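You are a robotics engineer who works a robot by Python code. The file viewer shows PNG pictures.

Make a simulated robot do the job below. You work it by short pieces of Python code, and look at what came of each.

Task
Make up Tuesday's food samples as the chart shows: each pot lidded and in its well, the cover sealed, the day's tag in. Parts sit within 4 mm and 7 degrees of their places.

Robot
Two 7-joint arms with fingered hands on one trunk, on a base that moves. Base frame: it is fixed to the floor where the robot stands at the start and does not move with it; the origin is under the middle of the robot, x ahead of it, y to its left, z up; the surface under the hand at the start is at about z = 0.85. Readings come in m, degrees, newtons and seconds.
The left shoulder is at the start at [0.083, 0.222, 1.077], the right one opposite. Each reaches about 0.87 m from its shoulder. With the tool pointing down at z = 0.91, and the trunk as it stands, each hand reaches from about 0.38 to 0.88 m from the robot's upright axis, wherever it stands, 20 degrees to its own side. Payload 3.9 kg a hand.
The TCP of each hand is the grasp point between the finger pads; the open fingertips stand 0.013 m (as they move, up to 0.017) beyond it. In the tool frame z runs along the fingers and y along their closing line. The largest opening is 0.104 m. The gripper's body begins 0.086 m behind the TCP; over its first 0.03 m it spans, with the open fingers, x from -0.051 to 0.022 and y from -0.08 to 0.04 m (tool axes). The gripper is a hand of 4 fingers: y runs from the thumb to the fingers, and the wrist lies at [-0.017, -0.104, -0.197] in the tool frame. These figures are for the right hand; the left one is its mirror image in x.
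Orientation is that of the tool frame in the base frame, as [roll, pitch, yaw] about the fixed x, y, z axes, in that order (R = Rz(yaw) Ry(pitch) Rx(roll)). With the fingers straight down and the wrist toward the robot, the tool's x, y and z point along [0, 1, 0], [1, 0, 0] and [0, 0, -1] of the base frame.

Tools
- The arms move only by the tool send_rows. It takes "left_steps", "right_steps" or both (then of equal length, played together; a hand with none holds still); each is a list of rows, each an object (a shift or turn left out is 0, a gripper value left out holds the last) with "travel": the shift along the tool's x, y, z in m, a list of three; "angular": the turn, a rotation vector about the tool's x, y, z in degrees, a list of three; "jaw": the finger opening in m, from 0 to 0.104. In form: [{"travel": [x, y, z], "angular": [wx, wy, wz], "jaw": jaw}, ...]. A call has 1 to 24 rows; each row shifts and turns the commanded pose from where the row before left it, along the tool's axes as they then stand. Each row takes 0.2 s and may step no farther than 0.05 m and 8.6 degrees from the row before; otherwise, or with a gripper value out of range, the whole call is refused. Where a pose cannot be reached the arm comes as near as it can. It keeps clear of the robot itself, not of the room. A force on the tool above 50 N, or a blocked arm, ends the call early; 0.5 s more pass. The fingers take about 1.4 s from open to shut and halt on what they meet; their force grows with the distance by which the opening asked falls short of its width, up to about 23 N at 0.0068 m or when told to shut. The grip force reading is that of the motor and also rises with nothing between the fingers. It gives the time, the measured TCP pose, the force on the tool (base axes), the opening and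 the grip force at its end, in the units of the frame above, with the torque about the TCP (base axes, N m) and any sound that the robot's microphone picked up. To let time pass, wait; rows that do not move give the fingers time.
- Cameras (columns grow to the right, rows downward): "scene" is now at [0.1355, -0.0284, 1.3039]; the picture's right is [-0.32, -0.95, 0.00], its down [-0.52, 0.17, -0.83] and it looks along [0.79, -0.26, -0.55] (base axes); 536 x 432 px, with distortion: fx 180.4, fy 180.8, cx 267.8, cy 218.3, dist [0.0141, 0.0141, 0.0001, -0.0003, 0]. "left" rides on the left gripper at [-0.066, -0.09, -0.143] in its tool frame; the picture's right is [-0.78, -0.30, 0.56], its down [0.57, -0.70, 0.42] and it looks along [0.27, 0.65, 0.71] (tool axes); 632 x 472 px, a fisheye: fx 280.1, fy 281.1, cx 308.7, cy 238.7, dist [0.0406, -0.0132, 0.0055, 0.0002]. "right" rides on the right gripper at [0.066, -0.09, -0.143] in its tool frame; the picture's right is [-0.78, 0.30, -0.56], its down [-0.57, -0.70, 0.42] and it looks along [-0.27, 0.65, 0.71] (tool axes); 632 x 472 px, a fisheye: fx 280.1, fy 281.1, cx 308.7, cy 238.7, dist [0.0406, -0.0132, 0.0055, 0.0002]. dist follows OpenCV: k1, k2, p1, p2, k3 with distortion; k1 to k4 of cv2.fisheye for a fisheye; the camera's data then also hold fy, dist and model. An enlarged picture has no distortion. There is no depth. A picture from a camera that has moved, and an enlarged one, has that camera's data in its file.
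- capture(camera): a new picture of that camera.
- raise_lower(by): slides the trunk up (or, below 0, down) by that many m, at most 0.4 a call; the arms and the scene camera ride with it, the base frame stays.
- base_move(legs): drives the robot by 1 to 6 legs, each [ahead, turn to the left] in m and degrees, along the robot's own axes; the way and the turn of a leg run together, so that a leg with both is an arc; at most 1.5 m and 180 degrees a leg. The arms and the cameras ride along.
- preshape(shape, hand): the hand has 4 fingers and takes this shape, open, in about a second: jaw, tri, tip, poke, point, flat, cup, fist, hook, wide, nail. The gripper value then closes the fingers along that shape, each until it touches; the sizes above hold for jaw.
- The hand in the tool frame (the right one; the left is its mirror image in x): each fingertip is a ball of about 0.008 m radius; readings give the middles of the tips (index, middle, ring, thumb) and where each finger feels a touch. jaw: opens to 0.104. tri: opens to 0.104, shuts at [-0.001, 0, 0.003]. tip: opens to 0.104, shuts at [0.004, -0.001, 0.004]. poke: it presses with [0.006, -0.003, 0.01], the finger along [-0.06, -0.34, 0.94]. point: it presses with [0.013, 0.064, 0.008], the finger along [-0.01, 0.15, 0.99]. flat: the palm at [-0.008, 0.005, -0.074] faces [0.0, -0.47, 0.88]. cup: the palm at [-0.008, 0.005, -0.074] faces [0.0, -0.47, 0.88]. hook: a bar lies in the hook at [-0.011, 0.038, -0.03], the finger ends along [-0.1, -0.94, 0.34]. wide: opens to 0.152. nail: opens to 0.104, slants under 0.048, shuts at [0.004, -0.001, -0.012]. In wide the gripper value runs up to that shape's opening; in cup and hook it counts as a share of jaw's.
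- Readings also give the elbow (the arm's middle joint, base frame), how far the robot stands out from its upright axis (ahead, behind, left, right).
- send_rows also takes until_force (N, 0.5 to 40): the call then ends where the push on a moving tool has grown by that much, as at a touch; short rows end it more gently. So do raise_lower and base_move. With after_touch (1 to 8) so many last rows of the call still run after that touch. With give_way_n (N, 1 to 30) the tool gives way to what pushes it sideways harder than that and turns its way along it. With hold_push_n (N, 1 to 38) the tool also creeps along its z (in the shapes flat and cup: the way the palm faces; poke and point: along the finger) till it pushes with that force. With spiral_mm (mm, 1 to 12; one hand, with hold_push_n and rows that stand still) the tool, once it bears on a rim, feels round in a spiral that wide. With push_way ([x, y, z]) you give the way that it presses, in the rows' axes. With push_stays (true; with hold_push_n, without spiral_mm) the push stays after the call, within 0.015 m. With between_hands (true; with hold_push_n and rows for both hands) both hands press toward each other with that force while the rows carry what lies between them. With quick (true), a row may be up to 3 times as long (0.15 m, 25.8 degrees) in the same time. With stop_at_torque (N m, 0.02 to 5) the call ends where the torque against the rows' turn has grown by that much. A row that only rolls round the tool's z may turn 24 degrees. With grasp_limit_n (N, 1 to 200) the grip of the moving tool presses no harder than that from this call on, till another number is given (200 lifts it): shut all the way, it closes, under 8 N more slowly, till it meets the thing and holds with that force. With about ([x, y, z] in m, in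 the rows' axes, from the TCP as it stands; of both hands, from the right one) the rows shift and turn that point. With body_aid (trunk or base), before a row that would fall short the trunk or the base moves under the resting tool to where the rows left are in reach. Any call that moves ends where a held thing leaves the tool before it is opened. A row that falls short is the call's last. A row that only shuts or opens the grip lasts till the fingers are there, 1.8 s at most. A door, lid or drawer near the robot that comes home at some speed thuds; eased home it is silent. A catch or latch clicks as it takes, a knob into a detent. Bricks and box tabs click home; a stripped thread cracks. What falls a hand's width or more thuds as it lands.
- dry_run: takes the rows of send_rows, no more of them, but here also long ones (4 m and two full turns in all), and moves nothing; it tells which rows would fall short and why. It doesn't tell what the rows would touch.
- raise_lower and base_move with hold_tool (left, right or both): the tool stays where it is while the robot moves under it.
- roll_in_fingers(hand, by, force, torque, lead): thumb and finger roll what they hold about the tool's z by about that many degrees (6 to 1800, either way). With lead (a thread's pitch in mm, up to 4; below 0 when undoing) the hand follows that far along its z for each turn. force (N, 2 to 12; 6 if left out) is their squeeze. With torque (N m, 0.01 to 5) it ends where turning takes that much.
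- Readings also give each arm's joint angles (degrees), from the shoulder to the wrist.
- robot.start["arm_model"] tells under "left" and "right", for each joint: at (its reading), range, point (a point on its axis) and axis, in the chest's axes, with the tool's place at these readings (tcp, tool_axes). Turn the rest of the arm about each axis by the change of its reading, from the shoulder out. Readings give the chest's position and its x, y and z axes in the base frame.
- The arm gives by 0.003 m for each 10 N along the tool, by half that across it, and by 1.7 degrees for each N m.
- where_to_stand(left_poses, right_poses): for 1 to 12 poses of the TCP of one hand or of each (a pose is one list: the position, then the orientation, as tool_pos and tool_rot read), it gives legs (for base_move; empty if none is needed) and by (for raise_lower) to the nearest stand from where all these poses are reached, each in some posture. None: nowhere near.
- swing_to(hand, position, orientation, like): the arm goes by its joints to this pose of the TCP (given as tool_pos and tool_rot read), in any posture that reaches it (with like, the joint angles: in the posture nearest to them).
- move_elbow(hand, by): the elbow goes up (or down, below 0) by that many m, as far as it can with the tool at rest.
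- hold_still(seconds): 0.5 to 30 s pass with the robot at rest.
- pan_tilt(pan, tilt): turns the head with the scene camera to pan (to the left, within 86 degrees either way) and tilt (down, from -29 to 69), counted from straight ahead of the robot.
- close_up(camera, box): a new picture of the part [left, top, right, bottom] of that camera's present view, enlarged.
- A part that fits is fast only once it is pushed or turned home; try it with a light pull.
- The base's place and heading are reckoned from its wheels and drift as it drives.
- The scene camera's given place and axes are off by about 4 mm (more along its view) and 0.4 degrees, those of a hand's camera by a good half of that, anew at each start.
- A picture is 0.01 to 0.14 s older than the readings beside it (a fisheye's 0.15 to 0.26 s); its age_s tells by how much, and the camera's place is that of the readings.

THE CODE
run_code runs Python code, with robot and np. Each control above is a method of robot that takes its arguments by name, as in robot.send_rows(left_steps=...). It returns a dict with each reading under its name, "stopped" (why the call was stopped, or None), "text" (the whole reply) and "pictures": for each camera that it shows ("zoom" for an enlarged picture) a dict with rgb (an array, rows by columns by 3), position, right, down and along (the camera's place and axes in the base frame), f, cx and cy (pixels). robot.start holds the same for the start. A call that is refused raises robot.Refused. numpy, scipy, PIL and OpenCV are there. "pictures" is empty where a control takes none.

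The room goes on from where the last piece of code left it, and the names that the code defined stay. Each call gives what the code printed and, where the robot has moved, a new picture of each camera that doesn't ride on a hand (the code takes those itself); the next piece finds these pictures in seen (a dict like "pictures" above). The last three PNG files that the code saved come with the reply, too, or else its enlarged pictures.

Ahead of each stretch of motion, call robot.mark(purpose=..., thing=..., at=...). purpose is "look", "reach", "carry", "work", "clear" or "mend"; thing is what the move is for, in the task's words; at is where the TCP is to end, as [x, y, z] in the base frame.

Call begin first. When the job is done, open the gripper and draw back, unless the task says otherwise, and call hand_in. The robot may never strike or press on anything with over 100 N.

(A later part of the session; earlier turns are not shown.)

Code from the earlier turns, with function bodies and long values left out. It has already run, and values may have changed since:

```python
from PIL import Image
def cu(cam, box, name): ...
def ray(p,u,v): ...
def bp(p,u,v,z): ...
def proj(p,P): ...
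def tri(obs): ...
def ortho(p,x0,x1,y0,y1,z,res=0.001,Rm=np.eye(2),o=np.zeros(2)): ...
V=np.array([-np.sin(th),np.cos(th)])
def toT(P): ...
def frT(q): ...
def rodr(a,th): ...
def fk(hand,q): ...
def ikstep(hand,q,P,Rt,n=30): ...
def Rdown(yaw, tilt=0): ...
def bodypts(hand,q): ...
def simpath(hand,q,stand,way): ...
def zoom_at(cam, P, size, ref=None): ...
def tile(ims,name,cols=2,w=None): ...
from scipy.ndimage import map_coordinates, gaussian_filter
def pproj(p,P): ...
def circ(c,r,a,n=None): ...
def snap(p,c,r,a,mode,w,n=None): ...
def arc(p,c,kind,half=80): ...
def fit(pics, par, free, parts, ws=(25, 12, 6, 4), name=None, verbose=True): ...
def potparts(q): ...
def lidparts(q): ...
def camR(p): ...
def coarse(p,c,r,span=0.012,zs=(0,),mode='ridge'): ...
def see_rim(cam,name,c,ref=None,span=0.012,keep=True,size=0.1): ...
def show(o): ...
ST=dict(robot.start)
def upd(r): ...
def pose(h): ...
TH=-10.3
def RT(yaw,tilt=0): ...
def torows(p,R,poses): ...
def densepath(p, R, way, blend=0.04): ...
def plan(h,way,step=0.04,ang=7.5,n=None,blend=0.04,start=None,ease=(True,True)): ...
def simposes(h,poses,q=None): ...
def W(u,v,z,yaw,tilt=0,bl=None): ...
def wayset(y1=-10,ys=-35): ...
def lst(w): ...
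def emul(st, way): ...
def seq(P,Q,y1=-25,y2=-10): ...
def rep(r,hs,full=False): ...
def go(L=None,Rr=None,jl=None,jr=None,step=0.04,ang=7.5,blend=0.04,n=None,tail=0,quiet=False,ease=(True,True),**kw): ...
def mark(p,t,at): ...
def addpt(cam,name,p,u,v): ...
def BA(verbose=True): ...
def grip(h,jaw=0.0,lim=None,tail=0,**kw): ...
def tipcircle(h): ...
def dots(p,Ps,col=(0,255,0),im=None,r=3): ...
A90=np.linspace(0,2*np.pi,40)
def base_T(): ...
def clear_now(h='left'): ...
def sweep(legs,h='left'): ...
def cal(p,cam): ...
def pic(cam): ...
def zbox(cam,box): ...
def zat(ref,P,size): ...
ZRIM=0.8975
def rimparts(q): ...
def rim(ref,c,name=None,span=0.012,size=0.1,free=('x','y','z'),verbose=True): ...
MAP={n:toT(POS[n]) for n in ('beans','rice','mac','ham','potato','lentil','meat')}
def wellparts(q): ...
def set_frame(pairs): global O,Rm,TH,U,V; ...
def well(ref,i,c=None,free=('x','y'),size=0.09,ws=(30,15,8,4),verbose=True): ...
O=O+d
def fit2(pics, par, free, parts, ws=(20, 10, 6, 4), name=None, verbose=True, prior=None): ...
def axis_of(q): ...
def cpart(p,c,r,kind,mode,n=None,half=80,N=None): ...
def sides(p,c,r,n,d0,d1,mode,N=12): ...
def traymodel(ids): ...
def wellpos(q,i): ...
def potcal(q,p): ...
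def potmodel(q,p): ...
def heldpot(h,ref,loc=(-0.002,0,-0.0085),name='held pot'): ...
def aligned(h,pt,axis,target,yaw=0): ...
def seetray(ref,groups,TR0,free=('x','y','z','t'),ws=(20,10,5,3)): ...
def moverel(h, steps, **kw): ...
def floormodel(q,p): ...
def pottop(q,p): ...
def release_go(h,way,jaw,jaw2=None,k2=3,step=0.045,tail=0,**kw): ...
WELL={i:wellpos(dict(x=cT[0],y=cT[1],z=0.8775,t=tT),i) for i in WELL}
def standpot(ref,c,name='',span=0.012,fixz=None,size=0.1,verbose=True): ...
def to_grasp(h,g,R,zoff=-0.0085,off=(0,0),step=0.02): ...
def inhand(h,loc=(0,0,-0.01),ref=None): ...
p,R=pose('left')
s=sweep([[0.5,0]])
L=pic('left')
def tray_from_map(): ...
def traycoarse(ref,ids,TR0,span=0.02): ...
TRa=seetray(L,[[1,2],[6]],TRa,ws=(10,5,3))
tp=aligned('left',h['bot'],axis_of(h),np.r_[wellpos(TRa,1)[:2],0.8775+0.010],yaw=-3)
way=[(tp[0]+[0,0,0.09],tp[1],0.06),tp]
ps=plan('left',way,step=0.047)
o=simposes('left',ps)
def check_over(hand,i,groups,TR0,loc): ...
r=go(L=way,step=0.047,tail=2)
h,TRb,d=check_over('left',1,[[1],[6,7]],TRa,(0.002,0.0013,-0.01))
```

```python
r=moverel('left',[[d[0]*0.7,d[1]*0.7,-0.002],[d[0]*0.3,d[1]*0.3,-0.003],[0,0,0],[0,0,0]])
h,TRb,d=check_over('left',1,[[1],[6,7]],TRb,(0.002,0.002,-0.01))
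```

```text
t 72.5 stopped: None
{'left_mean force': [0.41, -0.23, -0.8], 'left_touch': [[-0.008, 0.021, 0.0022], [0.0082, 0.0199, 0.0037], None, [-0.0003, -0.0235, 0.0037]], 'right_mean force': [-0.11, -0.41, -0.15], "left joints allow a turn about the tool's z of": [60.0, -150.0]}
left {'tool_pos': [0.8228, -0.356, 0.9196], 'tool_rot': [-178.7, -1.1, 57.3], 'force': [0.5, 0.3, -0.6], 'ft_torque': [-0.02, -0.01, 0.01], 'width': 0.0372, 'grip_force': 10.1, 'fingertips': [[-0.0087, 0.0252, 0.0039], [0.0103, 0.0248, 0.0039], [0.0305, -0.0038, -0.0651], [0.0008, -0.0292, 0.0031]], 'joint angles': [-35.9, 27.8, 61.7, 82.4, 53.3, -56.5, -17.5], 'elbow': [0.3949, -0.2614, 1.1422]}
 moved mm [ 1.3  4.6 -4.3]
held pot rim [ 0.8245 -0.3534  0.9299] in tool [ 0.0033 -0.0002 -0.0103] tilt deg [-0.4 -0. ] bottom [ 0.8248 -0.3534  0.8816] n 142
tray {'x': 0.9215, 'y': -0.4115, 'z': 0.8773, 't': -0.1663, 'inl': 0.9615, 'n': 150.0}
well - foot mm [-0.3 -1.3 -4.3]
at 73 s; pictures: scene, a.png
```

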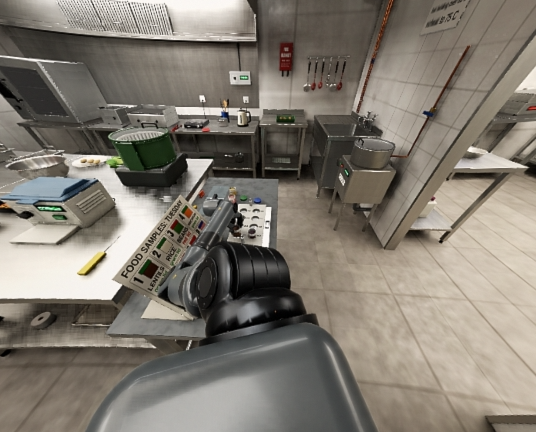

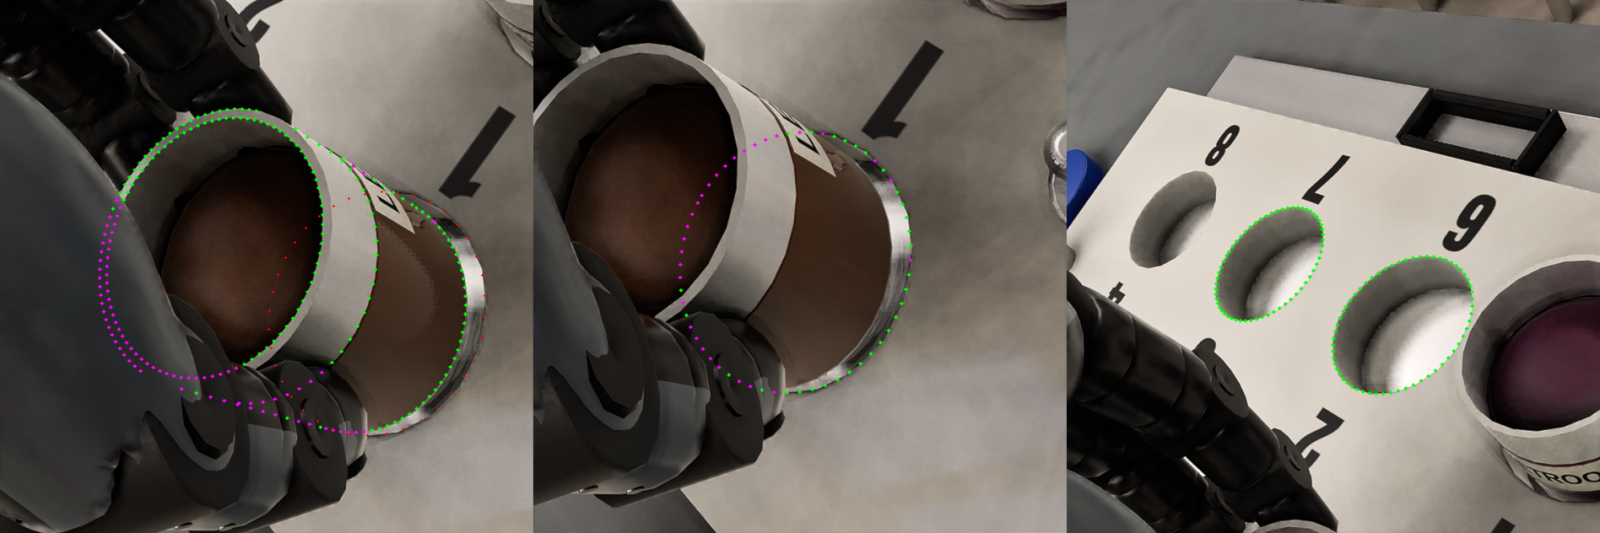

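```python
def seated(hand,i,groups,TR0,loc):
    ref=pic(hand);T=seetray(ref,groups,TR0,ws=(25,12,6,3));g=inhand(hand,loc,ref)
    print('rim over well mm',np.round((g['c']-wellpos(T,i))*1000,1));tile([ref,g['ims'][0]],'a.png');return T
r=moverel('left',[[d[0]*0.8,d[1]*0.8,-0.002]]+[[0,0,-0.005]]*6,until_force=5)
TRb=seated('left',1,[[6,7]],TRb,(0.002,0.001,-0.01))
```

```text
t 74.6 stopped: stopped in row 7 (left hand): the force on the tool changed by as much as was asked; the commanded pose now lies on the row's line, as far along as the tool got
{'left_touch': [[-0.0078, 0.0211, 0.0035], [0.0075, 0.0201, 0.0035], None, [0.0002, -0.0234, 0.003]], "left joints allow a turn about the tool's z of": [50.0, -140.0], 'stopped in row 7 (left hand)': "the force on the tool changed by as much as was asked; the commanded pose now lies on the row's line, as far along as the tool got"}
left {'tool_pos': [0.823, -0.3549, 0.8969], 'tool_rot': [-178.7, -1.2, 57.3], 'force': [0.3, -0.7, 0.7], 'ft_torque': [0.01, -0.02, -0.03], 'width': 0.0371, 'grip_force': 10.2, 'fingertips': [[-0.0087, 0.0252, 0.0039], [0.0109, 0.0246, 0.003], [0.0305, -0.0038, -0.0651], [0.0005, -0.029, 0.0034]], 'joint angles': [-34.4, 28.0, 60.5, 78.6, 53.4, -53.9, -19.5], 'elbow': [0.399, -0.2722, 1.1371]}
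 moved mm [  0.2   1.1 -22.7]
tray {'x': 0.922, 'y': -0.4124, 'z': 0.877, 't': -0.1674, 'inl': 0.9912, 'n': 113.0}
pot in tool [ 0.0022  0.0022 -0.0112] [ 0.8261 -0.3546  0.9081] 96
rim over well mm [ 1.   0.9 31.1]
at 75 s; pictures: scene, a.png
```

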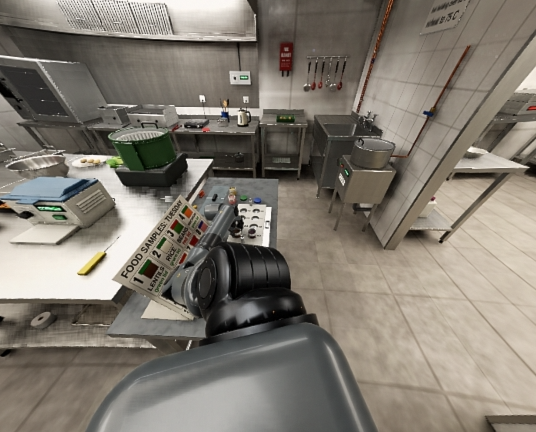

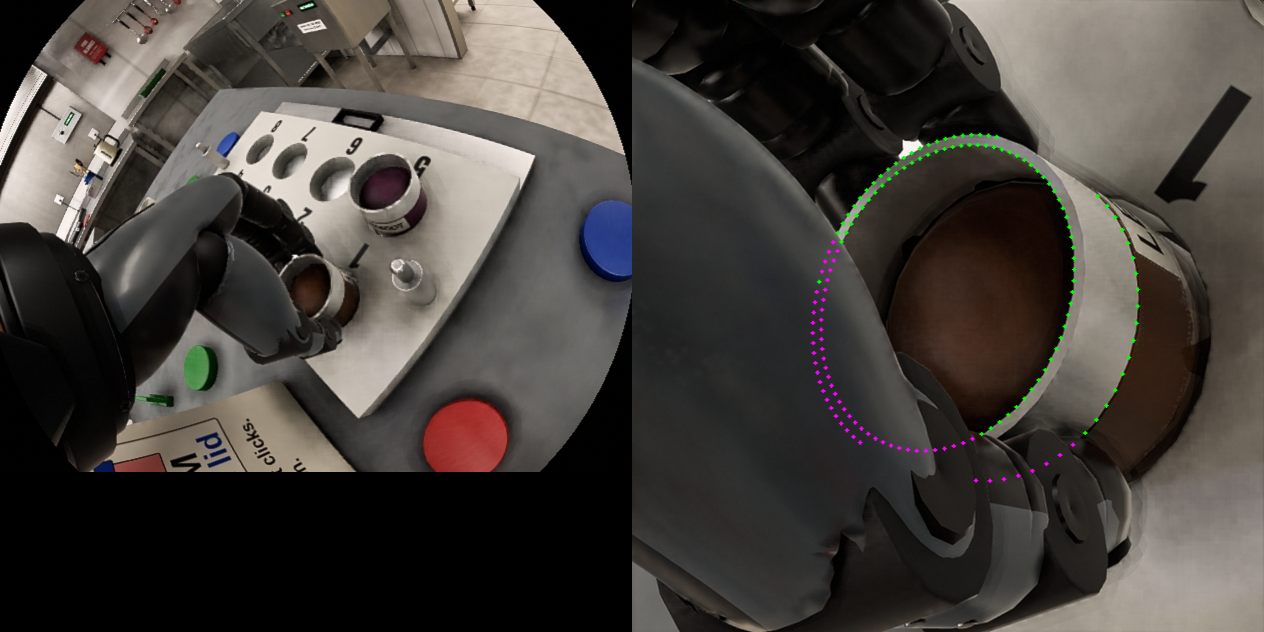

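```python
set_frame([(WELL[i],wellpos(TRb,i)) for i in WELL])
p,R=pose('left');top=W(0.48,0.09,1.275,-20)
mark('clear','lentils pot',top[0])
r=release_go('left',[(p+[0,0,0.08],R,0.03),top],0.058,0.07)
s=sweep([[-0.5,0]]);print(toT(r['left_elbow']),base_T(),s)
if s[0]>0.035:
    mark('reach','meatballs pot',frT([0.365,0.5465,0.889]))
    r=upd(robot.base_move(legs=[[-0.5,0]]));print(r['stopped'],base_T(),toT(r['left_elbow']),toT(r['left_tool_pos']))
    L=pic('left')
    gs={n:standpot(L,frT(MAP[n]),n,0.02) for n in ('meat','rice','beans','mac')}
    for n in gs:print(n,toT(gs[n]['c'])-MAP[n])
    tile([L]+[g['ims'][0] for g in gs.values()],'a.png',3,1500)
```

```text
frame [ 0.3266 -0.4944] -10.63803485382059 res mm [[0.0, 0.0], [0.0, 0.0], [0.0, 0.0], [0.0, 0.0], [0.0, 0.0], [0.0, 0.0], [-0.0, 0.0], [0.0, 0.0]]
t 78.5 stopped: None
{"left joints allow a turn about the tool's z of": [90.0, -80.0]}
left {'tool_pos': [0.8181, -0.4936, 1.2744], 'tool_rot': [-180.0, 0.1, 59.5], 'force': [0.1, 0.3, 0.0], 'ft_torque': [0.02, 0.0, -0.03], 'width': 0.07, 'grip_force': 0.1, 'fingertips': [[-0.0114, 0.0428, 0.0043], [0.0108, 0.0426, 0.0036], [0.0303, -0.0063, -0.0548], [-0.0006, -0.044, 0.0023]], 'joint angles': [-40.2, 57.7, 78.6, 101.3, 59.9, -93.3, 15.7], 'elbow': [0.5008, -0.2784, 1.2567]}
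 rows 12 off mm [ 3.2  1.  -0.6]
[0.1314 0.2445 1.2567] [ -0.3007   0.0501 -74.062 ] (np.float64(0.076), array([ -0.438,   0.531, -74.062]), array([0.3454, 0.5711, 1.2592]))
None [ -0.4352   0.531  -73.962 ] [-0.0063  0.7235  1.2563] [0.3443 0.5707 1.2746]
meat {'x': 0.7849, 'y': -0.0208, 'z': 0.8969, 'inl': 1.0, 'n': 135.0}
rice {'x': 0.6137, 'y': -0.3193, 'z': 0.8977, 'inl': 1.0, 'n': 135.0}
beans {'x': 0.5253, 'y': -0.3213, 'z': 0.8974, 'inl': 1.0, 'n': 135.0}
mac {'x': 1.0053, 'y': -0.2916, 'z': 0.8983, 'inl': 1.0, 'n': 135.0}
meat [-0.0024  0.0035 -0.0016]
rice [-0.0018  0.0044 -0.0007]
beans [-0.002   0.0044 -0.001 ]
mac [-0.0026  0.0021 -0.0002]
at 81 s; pictures: scene, a.png
```

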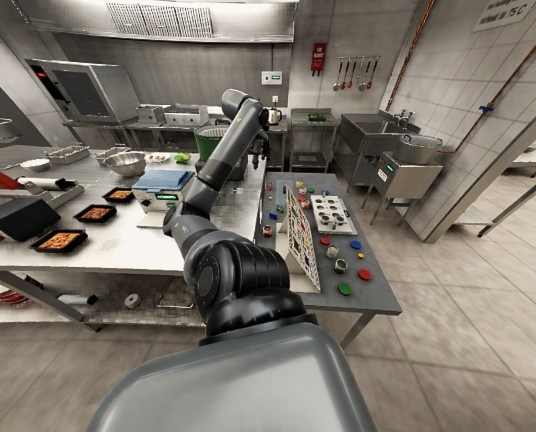

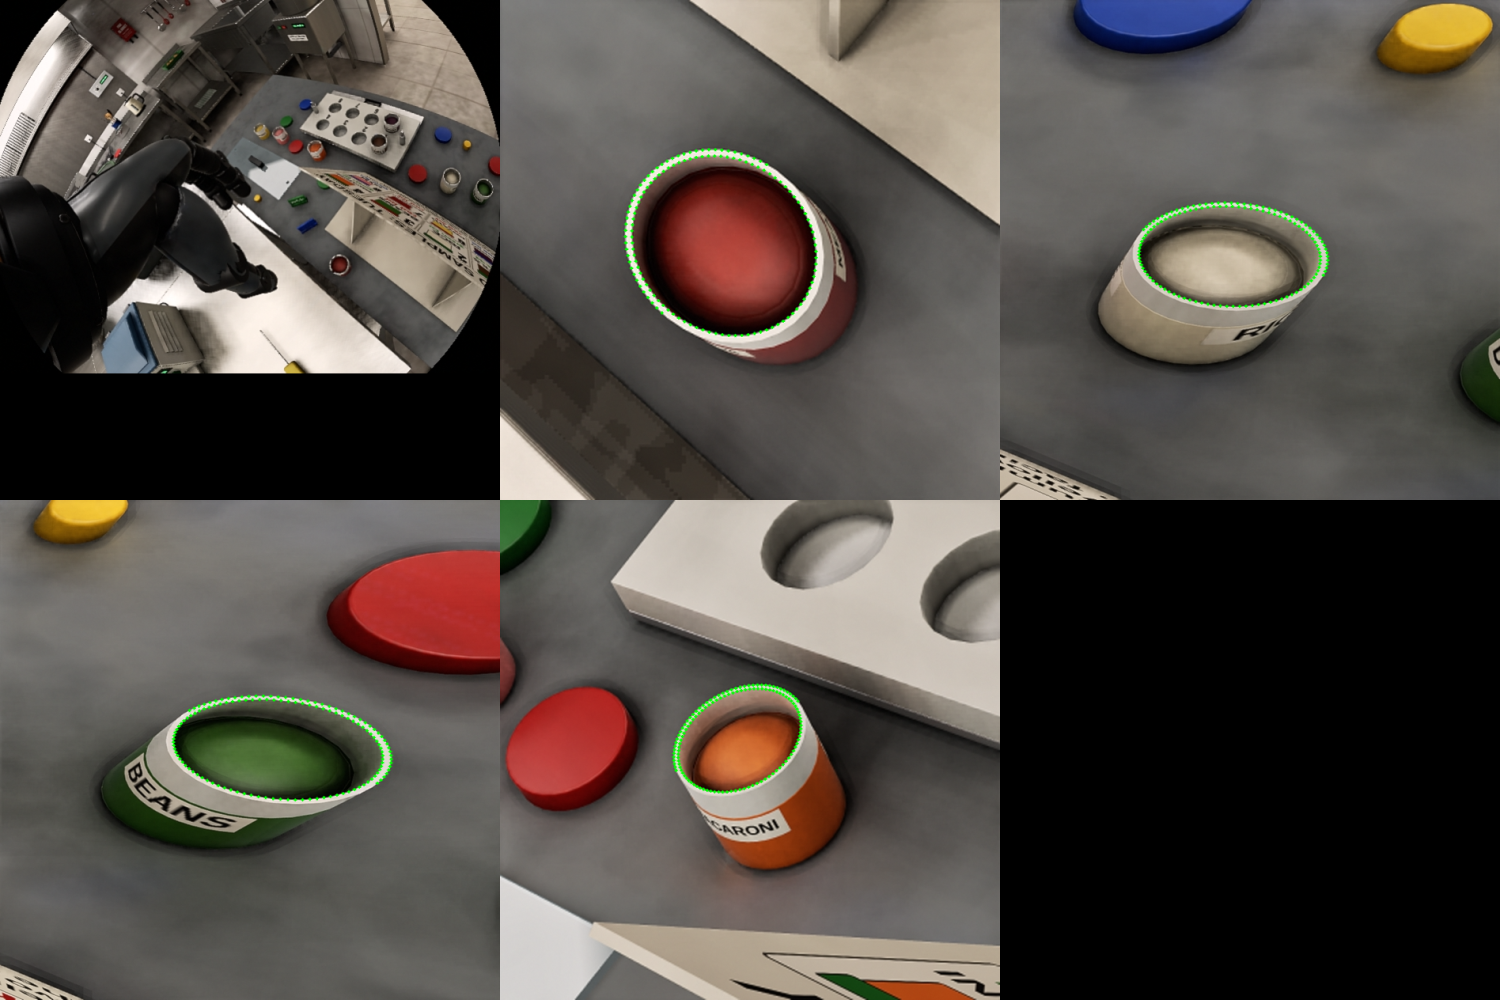

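```python
set_frame([(MAP[n],gs[n]['c']) for n in gs])
FRAME_P=(O.copy(),TH)
KP={n:zat(L,frT(P),s) for n,P,s in (('tagB',[0.515,0.52,0.865],0.09),('tagG',[0.59,0.485,0.865],0.09),('tagO',[0.86,0.555,0.865],0.09),('seal2',[0.715,0.55,0.855],0.05),('cover',[0.82,0.46,0.85],0.3))}
tile(list(KP.values()),'b.png',3,1600)
c=gs['meat']['c']
way=[(np.r_[c[:2]+0.02*V,1.08],RT(-25),0.08),(np.r_[c[:2],0.935],RT(-25))]
ps=plan('left',way,step=0.047);print(robot.dry_run(left_steps=torows(*pose('left'),ps))['text'])
o=simposes('left',ps);print('arm',min(a[0] for a in o),'hand',min(a[1] for a in o),'err',max(a[2] for a in o),o[-1][3],o[-1][4])
def to_grasp(h,g,R,zoff=-0.0085,step=0.02,z=None):
    c=g['c'];t=np.r_[c[:2],c[2]+zoff if z is None else z];p,_=pose(h)
    way=[(np.r_[t[:2],max(t[2]+0.02,min(p[2]-0.012,t[2]+0.03))],R,0.008),(t,R)]
    return go(**{'L' if h=='left' else 'Rr':way},step=step,until_force=4)
r=go(L=way,jl=0.068,step=0.047,tail=2)
L=pic('left');g=standpot(L,np.r_[c[:2],ZRIM],'meat')
if g['n']>70 and np.linalg.norm(g['c'][:2]-c[:2])<0.01:
    r=to_grasp('left',g,RT(-25))
    L2=pic('left');g2=inhand('left',(0,0,-0.009),L2);tile([g['ims'][0],g2['ims'][0]],'a.png')
else: tile([L,g['ims'][0]],'a.png')
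```

```text
frame [ 0.3244 -0.4894] -10.79440723792015 res mm [[0.8, -0.1], [-0.7, -0.4], [-0.6, -0.2], [0.6, 0.6]]
every row is in reach
left fingertips at the last pose, as now bent (base frame): [[0.812, -0.056, 0.931], [0.825, -0.038, 0.931], [0.797, 0.005, 0.989], [0.749, 0.003, 0.932]]
arm 0.10068944639201398 hand 0.05465269884840403 err 8.853839285907216e-06 [-0.0648  0.6857  1.1427] [-28.8203  36.0345  46.3679  85.2728  44.0413 -54.4313   2.1782]
t 84.3 stopped: None
{'left_mean force': [0.21, 0.0, 0.04], 'right_mean force': [0.03, -0.02, 0.06], "left joints allow a turn about the tool's z of": [70.0, -140.0]}
left {'tool_pos': [0.7853, -0.0221, 0.9356], 'tool_rot': [-179.9, 0.0, 54.4], 'force': [-0.4, -0.1, 1.4], 'ft_torque': [0.0, 0.03, -0.01], 'width': 0.0686, 'grip_force': 0.1, 'fingertips': [[-0.0111, 0.0411, 0.004], [0.0108, 0.0426, 0.0036], [0.0303, -0.0063, -0.0548], [-0.0011, -0.0432, 0.0028]], 'joint angles': [-28.8, 35.4, 46.9, 85.9, 43.6, -55.0, 2.2], 'elbow': [0.3845, 0.1957, 1.1403]}
 rows 12 left off mm [ 0.4 -1.3  0.6] deg [0.06 0.08 0.19]
meat {'x': 0.7839, 'y': -0.0252, 'z': 0.9004, 'inl': 1.0, 'n': 135.0}
t 86.5 stopped: None
{"left joints allow a turn about the tool's z of": [60.0, -120.0]}
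left {'tool_pos': [0.7845, -0.0257, 0.8919], 'tool_rot': [-179.7, -0.2, 53.9], 'force': [-0.3, -0.4, 0.2], 'ft_torque': [0.02, 0.01, 0.01], 'width': 0.0686, 'grip_force': 0.1, 'fingertips': [[-0.0111, 0.0411, 0.004], [0.0108, 0.0426, 0.0036], [0.0303, -0.0063, -0.0548], [-0.0011, -0.0432, 0.0028]], 'joint angles': [-25.9, 34.5, 43.9, 79.4, 43.1, -49.6, -0.8], 'elbow': [0.3868, 0.179, 1.1318]}
 rows 4 left off mm [ 0.6 -0.5  0. ] deg [ 0.34  0.13 -0.31]
pot in tool [ 0.0004  0.0001 -0.0074] [ 0.7848 -0.0255  0.8993] 110
at 86 s; pictures: scene, b.png, a.png
```

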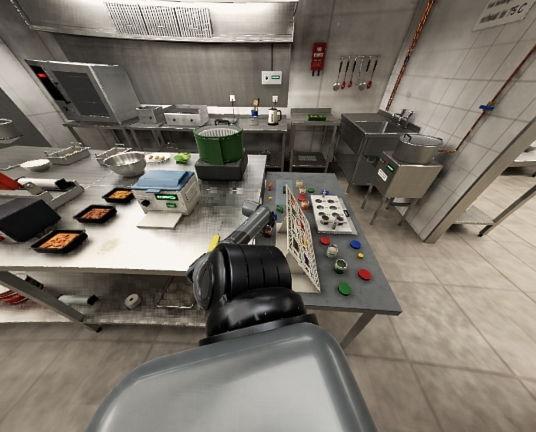

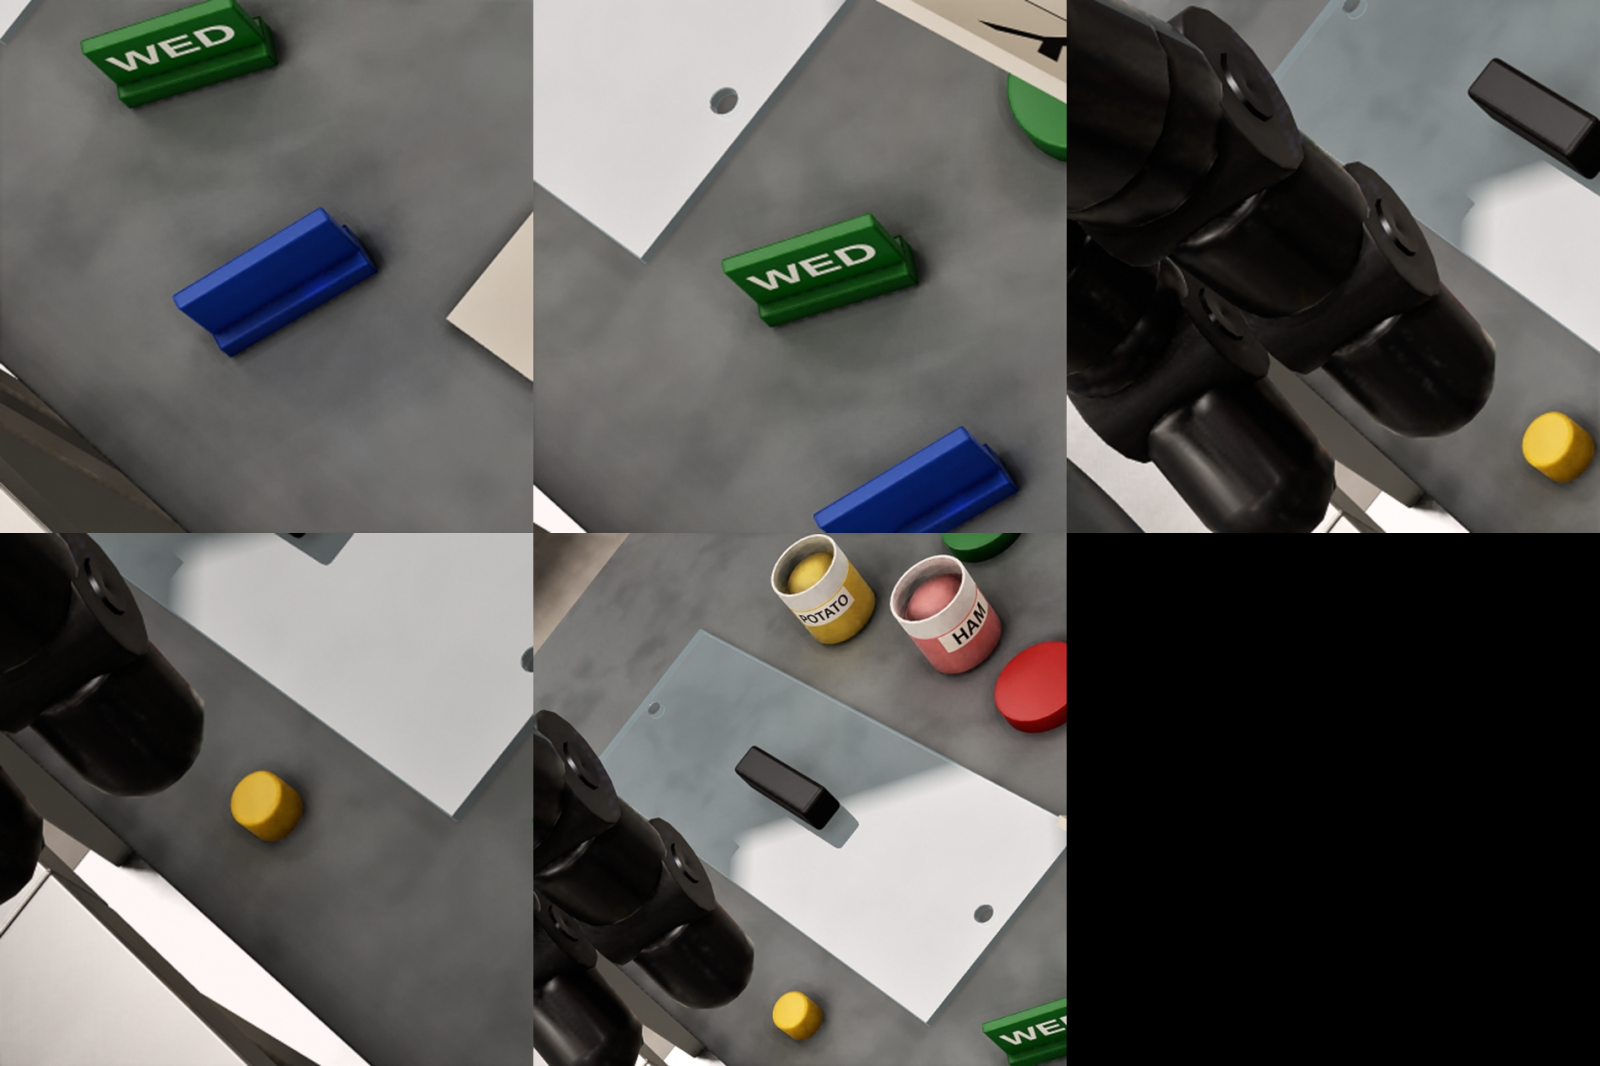

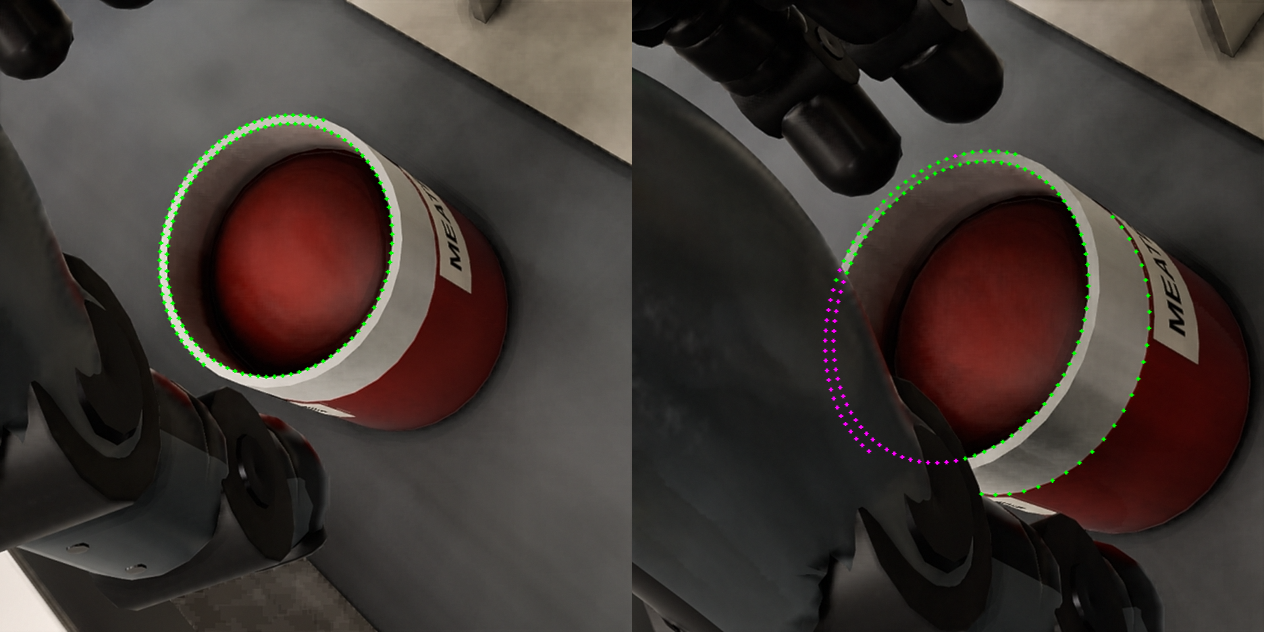

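```python
CALD=[('left',[gs['meat'],g,g2])]
r=upd(robot.send_rows(left_steps=[{'jaw':0.0},{'travel':[0,0,0]}],grasp_limit_n=10));rep(r,['left'])
assert 0.03<r['left_width']<0.05
mark('carry','meatballs pot',frT([0.607,0.15,0.897]))
p,R=pose('left')
r=go(L=[(p+[0,0,0.07],R,0.03),W(0.385,0.56,1.27,-15)],step=0.047)
legs=[[0.46,0],[0.13,16]];s=sweep(legs);print(toT(r['left_elbow']),base_T(),s)
if s[0]>0.035:
    r=upd(robot.base_move(legs=legs));rep(r,['left']);print(base_T(),toT(r['left_elbow']),toT(r['left_tool_pos']))
L=pic('left');Image.fromarray(dots(L,[frT(w) for w in WELL.values()],r=2)).save('a.png')
```

```text
t 88.4 stopped: None
{'left_mean force': [-0.09, 0.11, 0.04], 'left_touch': [[-0.0065, 0.0193, 0.0045], [0.0084, 0.0183, 0.0047], None, [-0.0017, -0.0246, 0.0038]], 'right_mean force': [-0.04, -0.12, 0.06], "left joints allow a turn about the tool's z of": [60.0, -120.0]}
left {'tool_pos': [0.7845, -0.0256, 0.8921], 'tool_rot': [-179.7, -0.2, 53.9], 'force': [-0.4, -0.4, 0.1], 'ft_torque': [0.0, -0.01, -0.03], 'width': 0.0371, 'grip_force': 6.9, 'fingertips': [[-0.0089, 0.0253, 0.0043], [0.0105, 0.0232, 0.0036], [0.0301, -0.0074, -0.0557], [-0.0007, -0.0312, 0.0031]], 'joint angles': [-25.9, 34.5, 43.9, 79.4, 43.0, -49.6, -0.7], 'elbow': [0.3868, 0.179, 1.1318]}
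t 90.9 stopped: None
{'left_touch': [[-0.0072, 0.02, 0.004], [0.0096, 0.0181, 0.0048], None, [-0.0003, -0.0241, 0.0036]], "left joints allow a turn about the tool's z of": [80.0, -110.0]}
left {'tool_pos': [0.8071, -0.0107, 1.2683], 'tool_rot': [179.8, 0.1, 64.3], 'force': [-0.5, 0.5, -1.7], 'ft_torque': [0.01, 0.02, 0.03], 'width': 0.0354, 'grip_force': 9.9, 'fingertips': [[-0.0089, 0.0253, 0.0043], [0.0108, 0.0221, 0.0043], [0.0307, -0.0048, -0.0639], [0.0002, -0.0301, 0.0022]], 'joint angles': [-35.3, 61.9, 73.9, 93.0, 54.1, -91.2, 17.4], 'elbow': [0.4706, 0.1922, 1.2605]}
 rows 10 left off mm [-0.3  0.7 -1.7] deg [-0.18 -0.14  0.09]
[0.016  0.6969 1.2605] [ -0.437    0.5257 -74.0056] (np.float64(0.081), array([ -0.258,  -0.035, -58.006]), array([0.5219, 0.2255, 1.254 ]))
t 95.1 stopped: None
{'left_touch': [[-0.0071, 0.0204, 0.0044], [0.009, 0.018, 0.0049], None, [-0.0002, -0.0238, 0.0032]]}
left {'tool_pos': [0.8808, -0.3675, 1.267], 'tool_rot': [179.9, 0.1, 79.9], 'force': [0.1, -0.4, -0.4], 'ft_torque': [0.0, -0.01, -0.02], 'width': 0.0354, 'grip_force': 9.9, 'fingertips': [[-0.0089, 0.0253, 0.0043], [0.0115, 0.0231, 0.0035], [0.0297, -0.0051, -0.0632], [0.0002, -0.0301, 0.0022]], 'joint angles': [-35.2, 61.9, 73.8, 93.0, 54.1, -91.1, 17.4], 'elbow': [0.5015, -0.2647, 1.2628]}
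[ -0.255   -0.0295 -58.7056] [0.1319 0.2539 1.2628] [0.5238 0.2239 1.267 ]
at 95 s; pictures: scene, a.png
```

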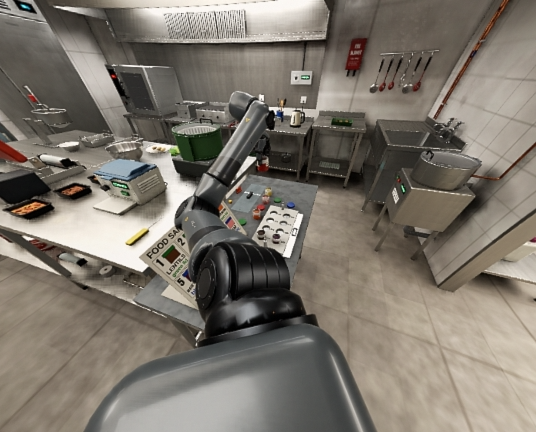

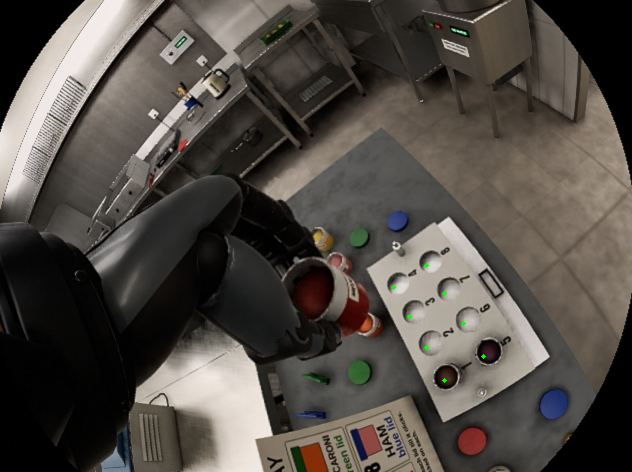

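```python
TRa=traycoarse(L,[2,3,6,7],tray_from_map(),0.025);TRa=seetray(L,[[2,3],[6,7],[4,8]],TRa,ws=(10,5,3))
set_frame([(WELL[i],wellpos(TRa,i)) for i in WELL])
h=heldpot('left',L,(0.0,0.0,-0.009))
tile(h['ims']+TRa['ims'],'b.png',4,1600)
tp=aligned('left',h['bot'],axis_of(h),np.r_[wellpos(TRa,7)[:2]+[0,-0.002],0.8775+0.011],yaw=0)
way=[(tp[0]+[0,0,0.09],tp[1],0.06),tp]
ps=plan('left',way,step=0.047);t=robot.dry_run(left_steps=torows(*pose('left'),ps))['text'];print(t)
o=simposes('left',ps);print('arm',min(a[0] for a in o),'hand',min(a[1] for a in o),'err',max(a[2] for a in o),o[-1][3],o[-1][4])
if t.startswith('every') and TRa['inl']>0.8 and h['n']>100:
    r=go(L=way,step=0.047,tail=2)
    h,TRb,d=check_over('left',7,[[7],[8]],TRa,(0.0,0.0,-0.009))
```

```text
tray {'x': 0.9192, 'y': -0.4203, 'z': 0.8775, 't': -0.182, 'inl': 0.9824, 'n': 671.0}
frame [ 0.3226 -0.4937] -11.474954542168817 res mm [[-0.0, 0.0], [-0.0, 0.0], [-0.0, 0.0], [0.0, 0.0], [-0.0, 0.0], [0.0, 0.0], [-0.0, 0.0], [0.0, 0.0]]
held pot rim [ 0.8837 -0.3653  1.2752] in tool [ 0.0027  0.0025 -0.0082] tilt deg [-0.3  0.6] bottom [ 0.884  -0.3658  1.2269] n 138
every row is in reach
left fingertips at the last pose, as now bent (base frame): [[0.967, -0.484, 0.925], [0.969, -0.464, 0.925], [0.946, -0.441, 0.993], [0.915, -0.465, 0.926]]
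arm 0.16315142015027062 hand 0.21082948168126092 err 1.6671870801220998e-05 [0.1526 0.1809 1.169 ] [-12.8457  51.1461  27.0368  64.3808  36.3932 -49.03    25.0256]
t 98.5 stopped: None
{'left_mean force': [-0.2, 0.09, -0.78], 'left_touch': [[-0.0068, 0.0201, 0.0035], [0.0084, 0.0172, 0.004], None, [-0.001, -0.0246, 0.0049]], 'right_mean force': [0.05, 0.1, 0.05], "left joints allow a turn about the tool's z of": [40.0, -80.0]}
left {'tool_pos': [0.9447, -0.4708, 0.929], 'tool_rot': [-179.7, -0.2, 79.9], 'force': [-0.3, 0.2, -0.9], 'ft_torque': [-0.03, 0.01, -0.02], 'width': 0.0359, 'grip_force': 10.3, 'fingertips': [[-0.0091, 0.0241, 0.0038], [0.0108, 0.0214, 0.0022], [0.0297, -0.0051, -0.0632], [-0.0005, -0.03, 0.0026]], 'joint angles': [-11.6, 50.5, 28.3, 63.5, 35.8, -49.4, 23.4], 'elbow': [0.5054, -0.3502, 1.1662]}
 rows 12 left off mm [ 1.3 -0.7  0.4] deg [-0.28  0.03  0.  ]
held pot rim [ 0.9462 -0.469   0.9374] in tool [ 0.002   0.0011 -0.0084] tilt deg [-0.7 -0.6] bottom [ 0.9468 -0.4685  0.8891] n 145
tray {'x': 0.9198, 'y': -0.4221, 'z': 0.8765, 't': -0.1813, 'inl': 0.8416, 'n': 85.0}
well - foot mm [  0.2   0.8 -12.6]
at 98 s; pictures: scene, b.png, a.png
```

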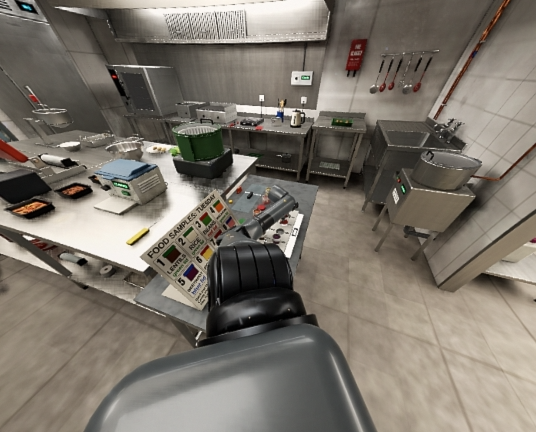

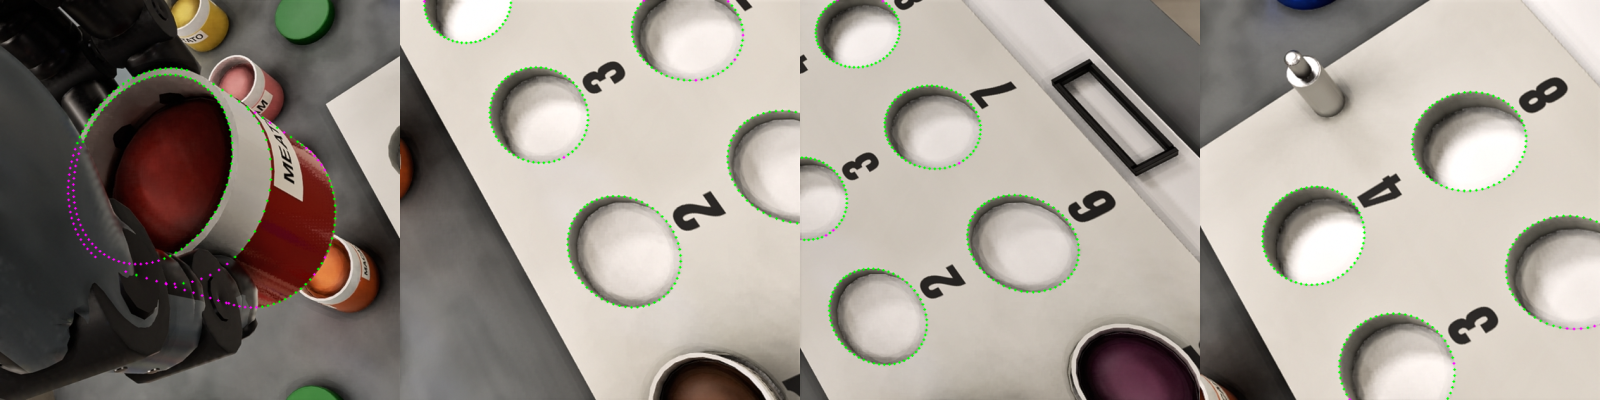

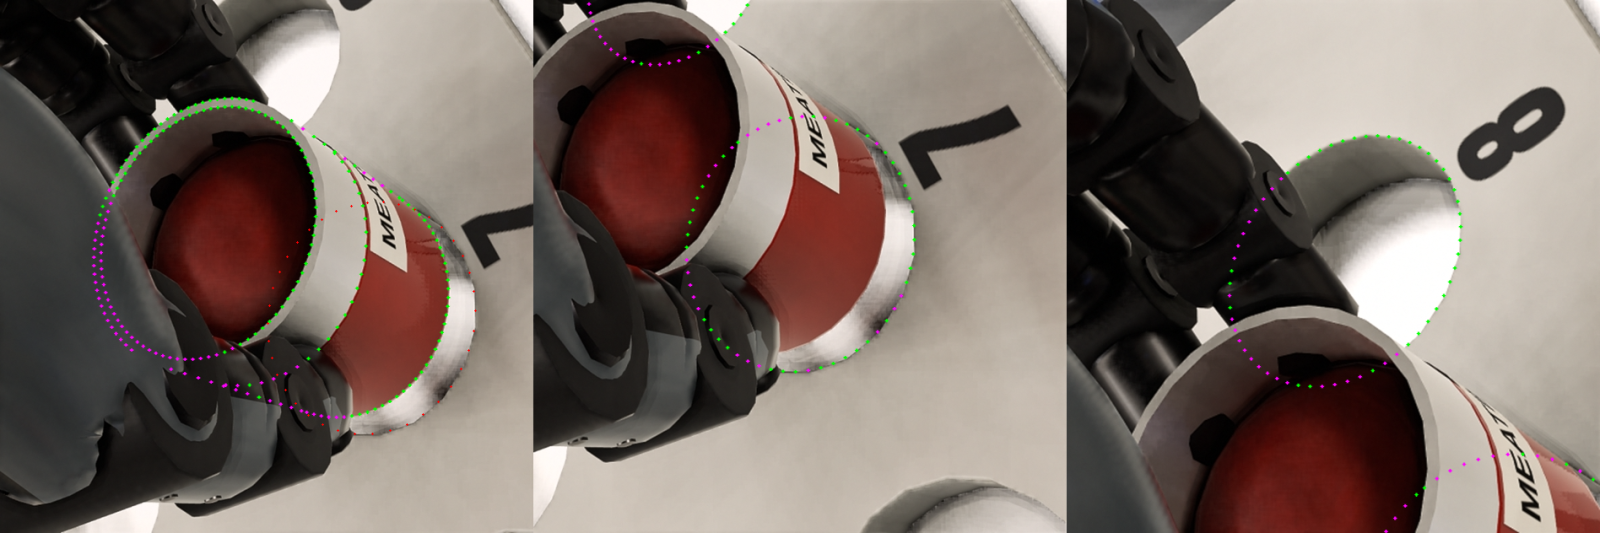

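```python
r=moverel('left',[[d[0],d[1],-0.004]]+[[0,0,-0.005]]*7,until_force=5)
TRb=seated('left',7,[[7],[8]],TRb,(0.002,0.001,-0.009))
```

```text
t 100.8 stopped: stopped in row 8 (left hand): the force on the tool changed by as much as was asked; the commanded pose now lies on the row's line, as far along as the tool got
{'left_touch': [[-0.0062, 0.0198, 0.0043], [0.009, 0.0178, 0.0033], None, [-0.0003, -0.0241, 0.0042]], "left joints allow a turn about the tool's z of": [30.0, -70.0], 'stopped in row 8 (left hand)': "the force on the tool changed by as much as was asked; the commanded pose now lies on the row's line, as far along as the tool got"}
left {'tool_pos': [0.9445, -0.4695, 0.8994], 'tool_rot': [-179.7, -0.2, 79.9], 'force': [-0.8, 0.3, 0.4], 'ft_torque': [-0.02, 0.0, 0.01], 'width': 0.0363, 'grip_force': 10.3, 'fingertips': [[-0.0091, 0.0241, 0.0038], [0.0108, 0.0214, 0.0022], [0.0297, -0.0051, -0.0632], [-0.001, -0.0293, 0.0026]], 'joint angles': [-8.8, 49.4, 26.1, 57.8, 35.3, -45.2, 22.0], 'elbow': [0.5068, -0.3672, 1.1612]}
 moved mm [ -0.2   1.3 -29.6]
tray {'x': 0.9177, 'y': -0.4219, 'z': 0.8779, 't': -0.1888, 'inl': 0.7857, 'n': 77.0}
pot in tool [ 0.0009 -0.0001 -0.0097] [ 0.9446 -0.4687  0.9091] 100
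rim over well mm [ 0.  -0.9 31.2]
at 101 s; pictures: scene, a.png
```

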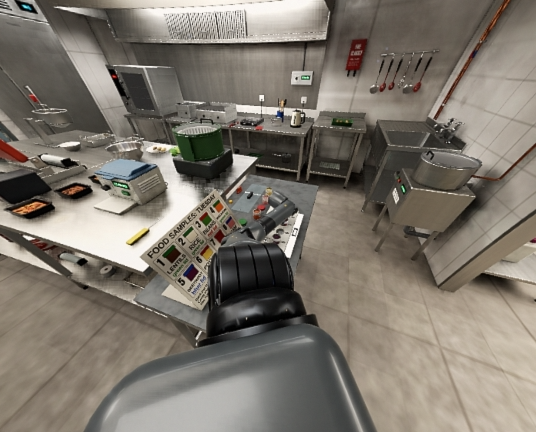

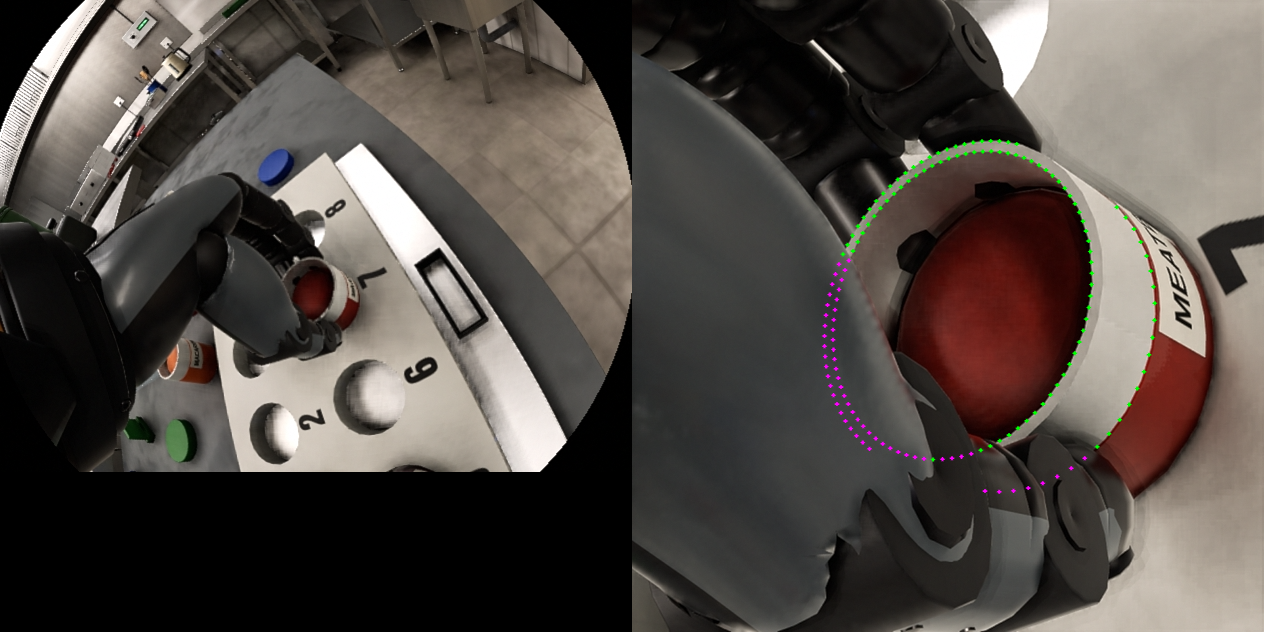

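```python
set_frame([(WELL[i],wellpos(TRa,i)) for i in WELL])
L=pic('left');SLOTPIC=zat(L,frT([0.575,0.068,0.865]),0.08);FRAME_Q2=(O.copy(),TH)
def robpose(x,y,z,yaw):
    bx,by,bh=ST['robot x, y, heading'];return (np.array([bx,by,0])+rodr(np.array([0,0,1.]),np.radians(bh))@[x,y,z],Rdown(bh+yaw))
p,R=pose('left');carry=robpose(0.52,0.37,1.05,5)
way=[(p+[0,0,0.09],R,0.03),carry]
mark('clear','meatballs pot',carry[0])
r=release_go('left',way,0.058,0.07)
u,v,hd=base_T();print(u,v,hd)
def route(legs):
    u,v,hd=base_T();hd=np.radians(hd);m=9
    for d,t in legs:
        for i in range(40):
            hd+=np.radians(t)/80;u+=d/40*np.cos(hd);v+=d/40*np.sin(hd);hd+=np.radians(t)/80
            q=rodr(np.array([0,0,1.]),hd).T@[0.057-u,0.046-v,0];m=min(m,np.linalg.norm(np.maximum(np.abs(q[:2])-[0.24,0.215],0)))
    return round(m,3),np.round([u,v,np.degrees(hd)],3)
legs=[[0.1,0],[0.6*np.radians(-hd),-hd],[0.24,0],[0.118,90]]
print(route(legs),sweep(legs),sweep(legs,'right'))
tile([SLOTPIC,pic('left')],'a.png')
```

```text
frame [ 0.3226 -0.4937] -11.474954542168817 res mm [[-0.0, 0.0], [-0.0, 0.0], [-0.0, 0.0], [0.0, 0.0], [-0.0, 0.0], [0.0, 0.0], [-0.0, 0.0], [0.0, 0.0]]
t 106.0 stopped: None
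{"left joints allow a turn about the tool's z of": [210.0, -70.0]}
left {'tool_pos': [0.5959, -0.8295, 1.0466], 'tool_rot': [-179.7, -0.4, 25.7], 'force': [0.6, -0.1, 0.1], 'ft_torque': [0.01, 0.01, 0.03], 'width': 0.0693, 'grip_force': 0.1, 'fingertips': [[-0.0113, 0.0416, 0.004], [0.0113, 0.0426, 0.0029], [0.0304, -0.0069, -0.0533], [0.0003, -0.0449, 0.0032]], 'joint angles': [-2.6, 48.1, -1.9, 121.5, 32.9, -74.9, 29.2], 'elbow': [0.5055, -0.3988, 1.1431]}
 rows 16 off mm [-1.7 -2.4 -3.4]
-0.2538510540818807 -0.02780345398774493 -57.92504545783119
(np.float64(0.088), array([ 0.623, -0.319, 90.   ])) (np.float64(0.067), array([ 0.623, -0.319, 90.   ]), array([0.2548, 0.2024, 1.0321])) (np.float64(0.514), array([ 0.623, -0.319, 90.   ]), array([0.8629, 0.1732, 1.2954]))
at 106 s; pictures: scene, a.png
```

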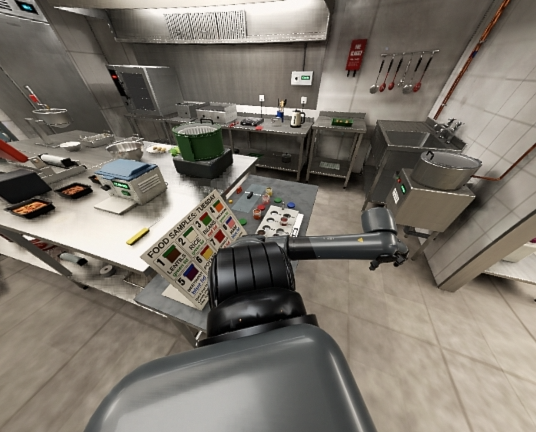

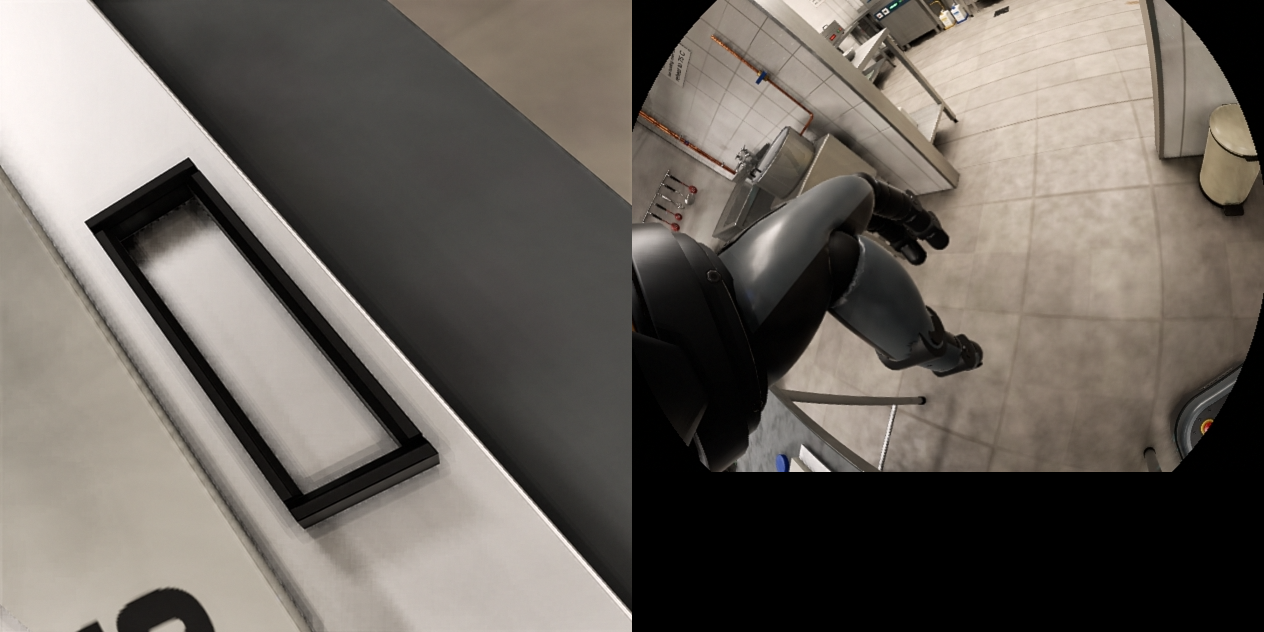

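```python
legs[0][0]=0.112;print(route(legs))
mark('reach','rice pot',frT([0.252,0.22,0.89]))
r=upd(robot.base_move(legs=[[float(a),float(b)] for a,b in legs]));print(r['stopped'],r.get('cut short'),r['t'],base_T(),toT(r['left_tool_pos']),toT(r['right_tool_pos']))
r=upd(robot.pan_tilt(pan=0,tilt=48))
S=pic('scene');z=zbox('scene',[110,110,420,320])
Image.fromarray(dots(z,[frT(MAP[n]) for n in ('rice','beans','mac','ham','potato')]+[frT(w) for w in WELL.values()],r=2)).save('a.png')
tile([pic('left'),pic('right')],'b.png')
```

```text
(np.float64(0.088), array([ 0.629, -0.329, 90.   ]))
None leg 2 115.6 [ 0.6204 -0.3333 87.075 ] [0.2714 0.2051 1.0469] [0.8783 0.145  1.3101]
at 117 s; pictures: scene, a.png, b.png
```

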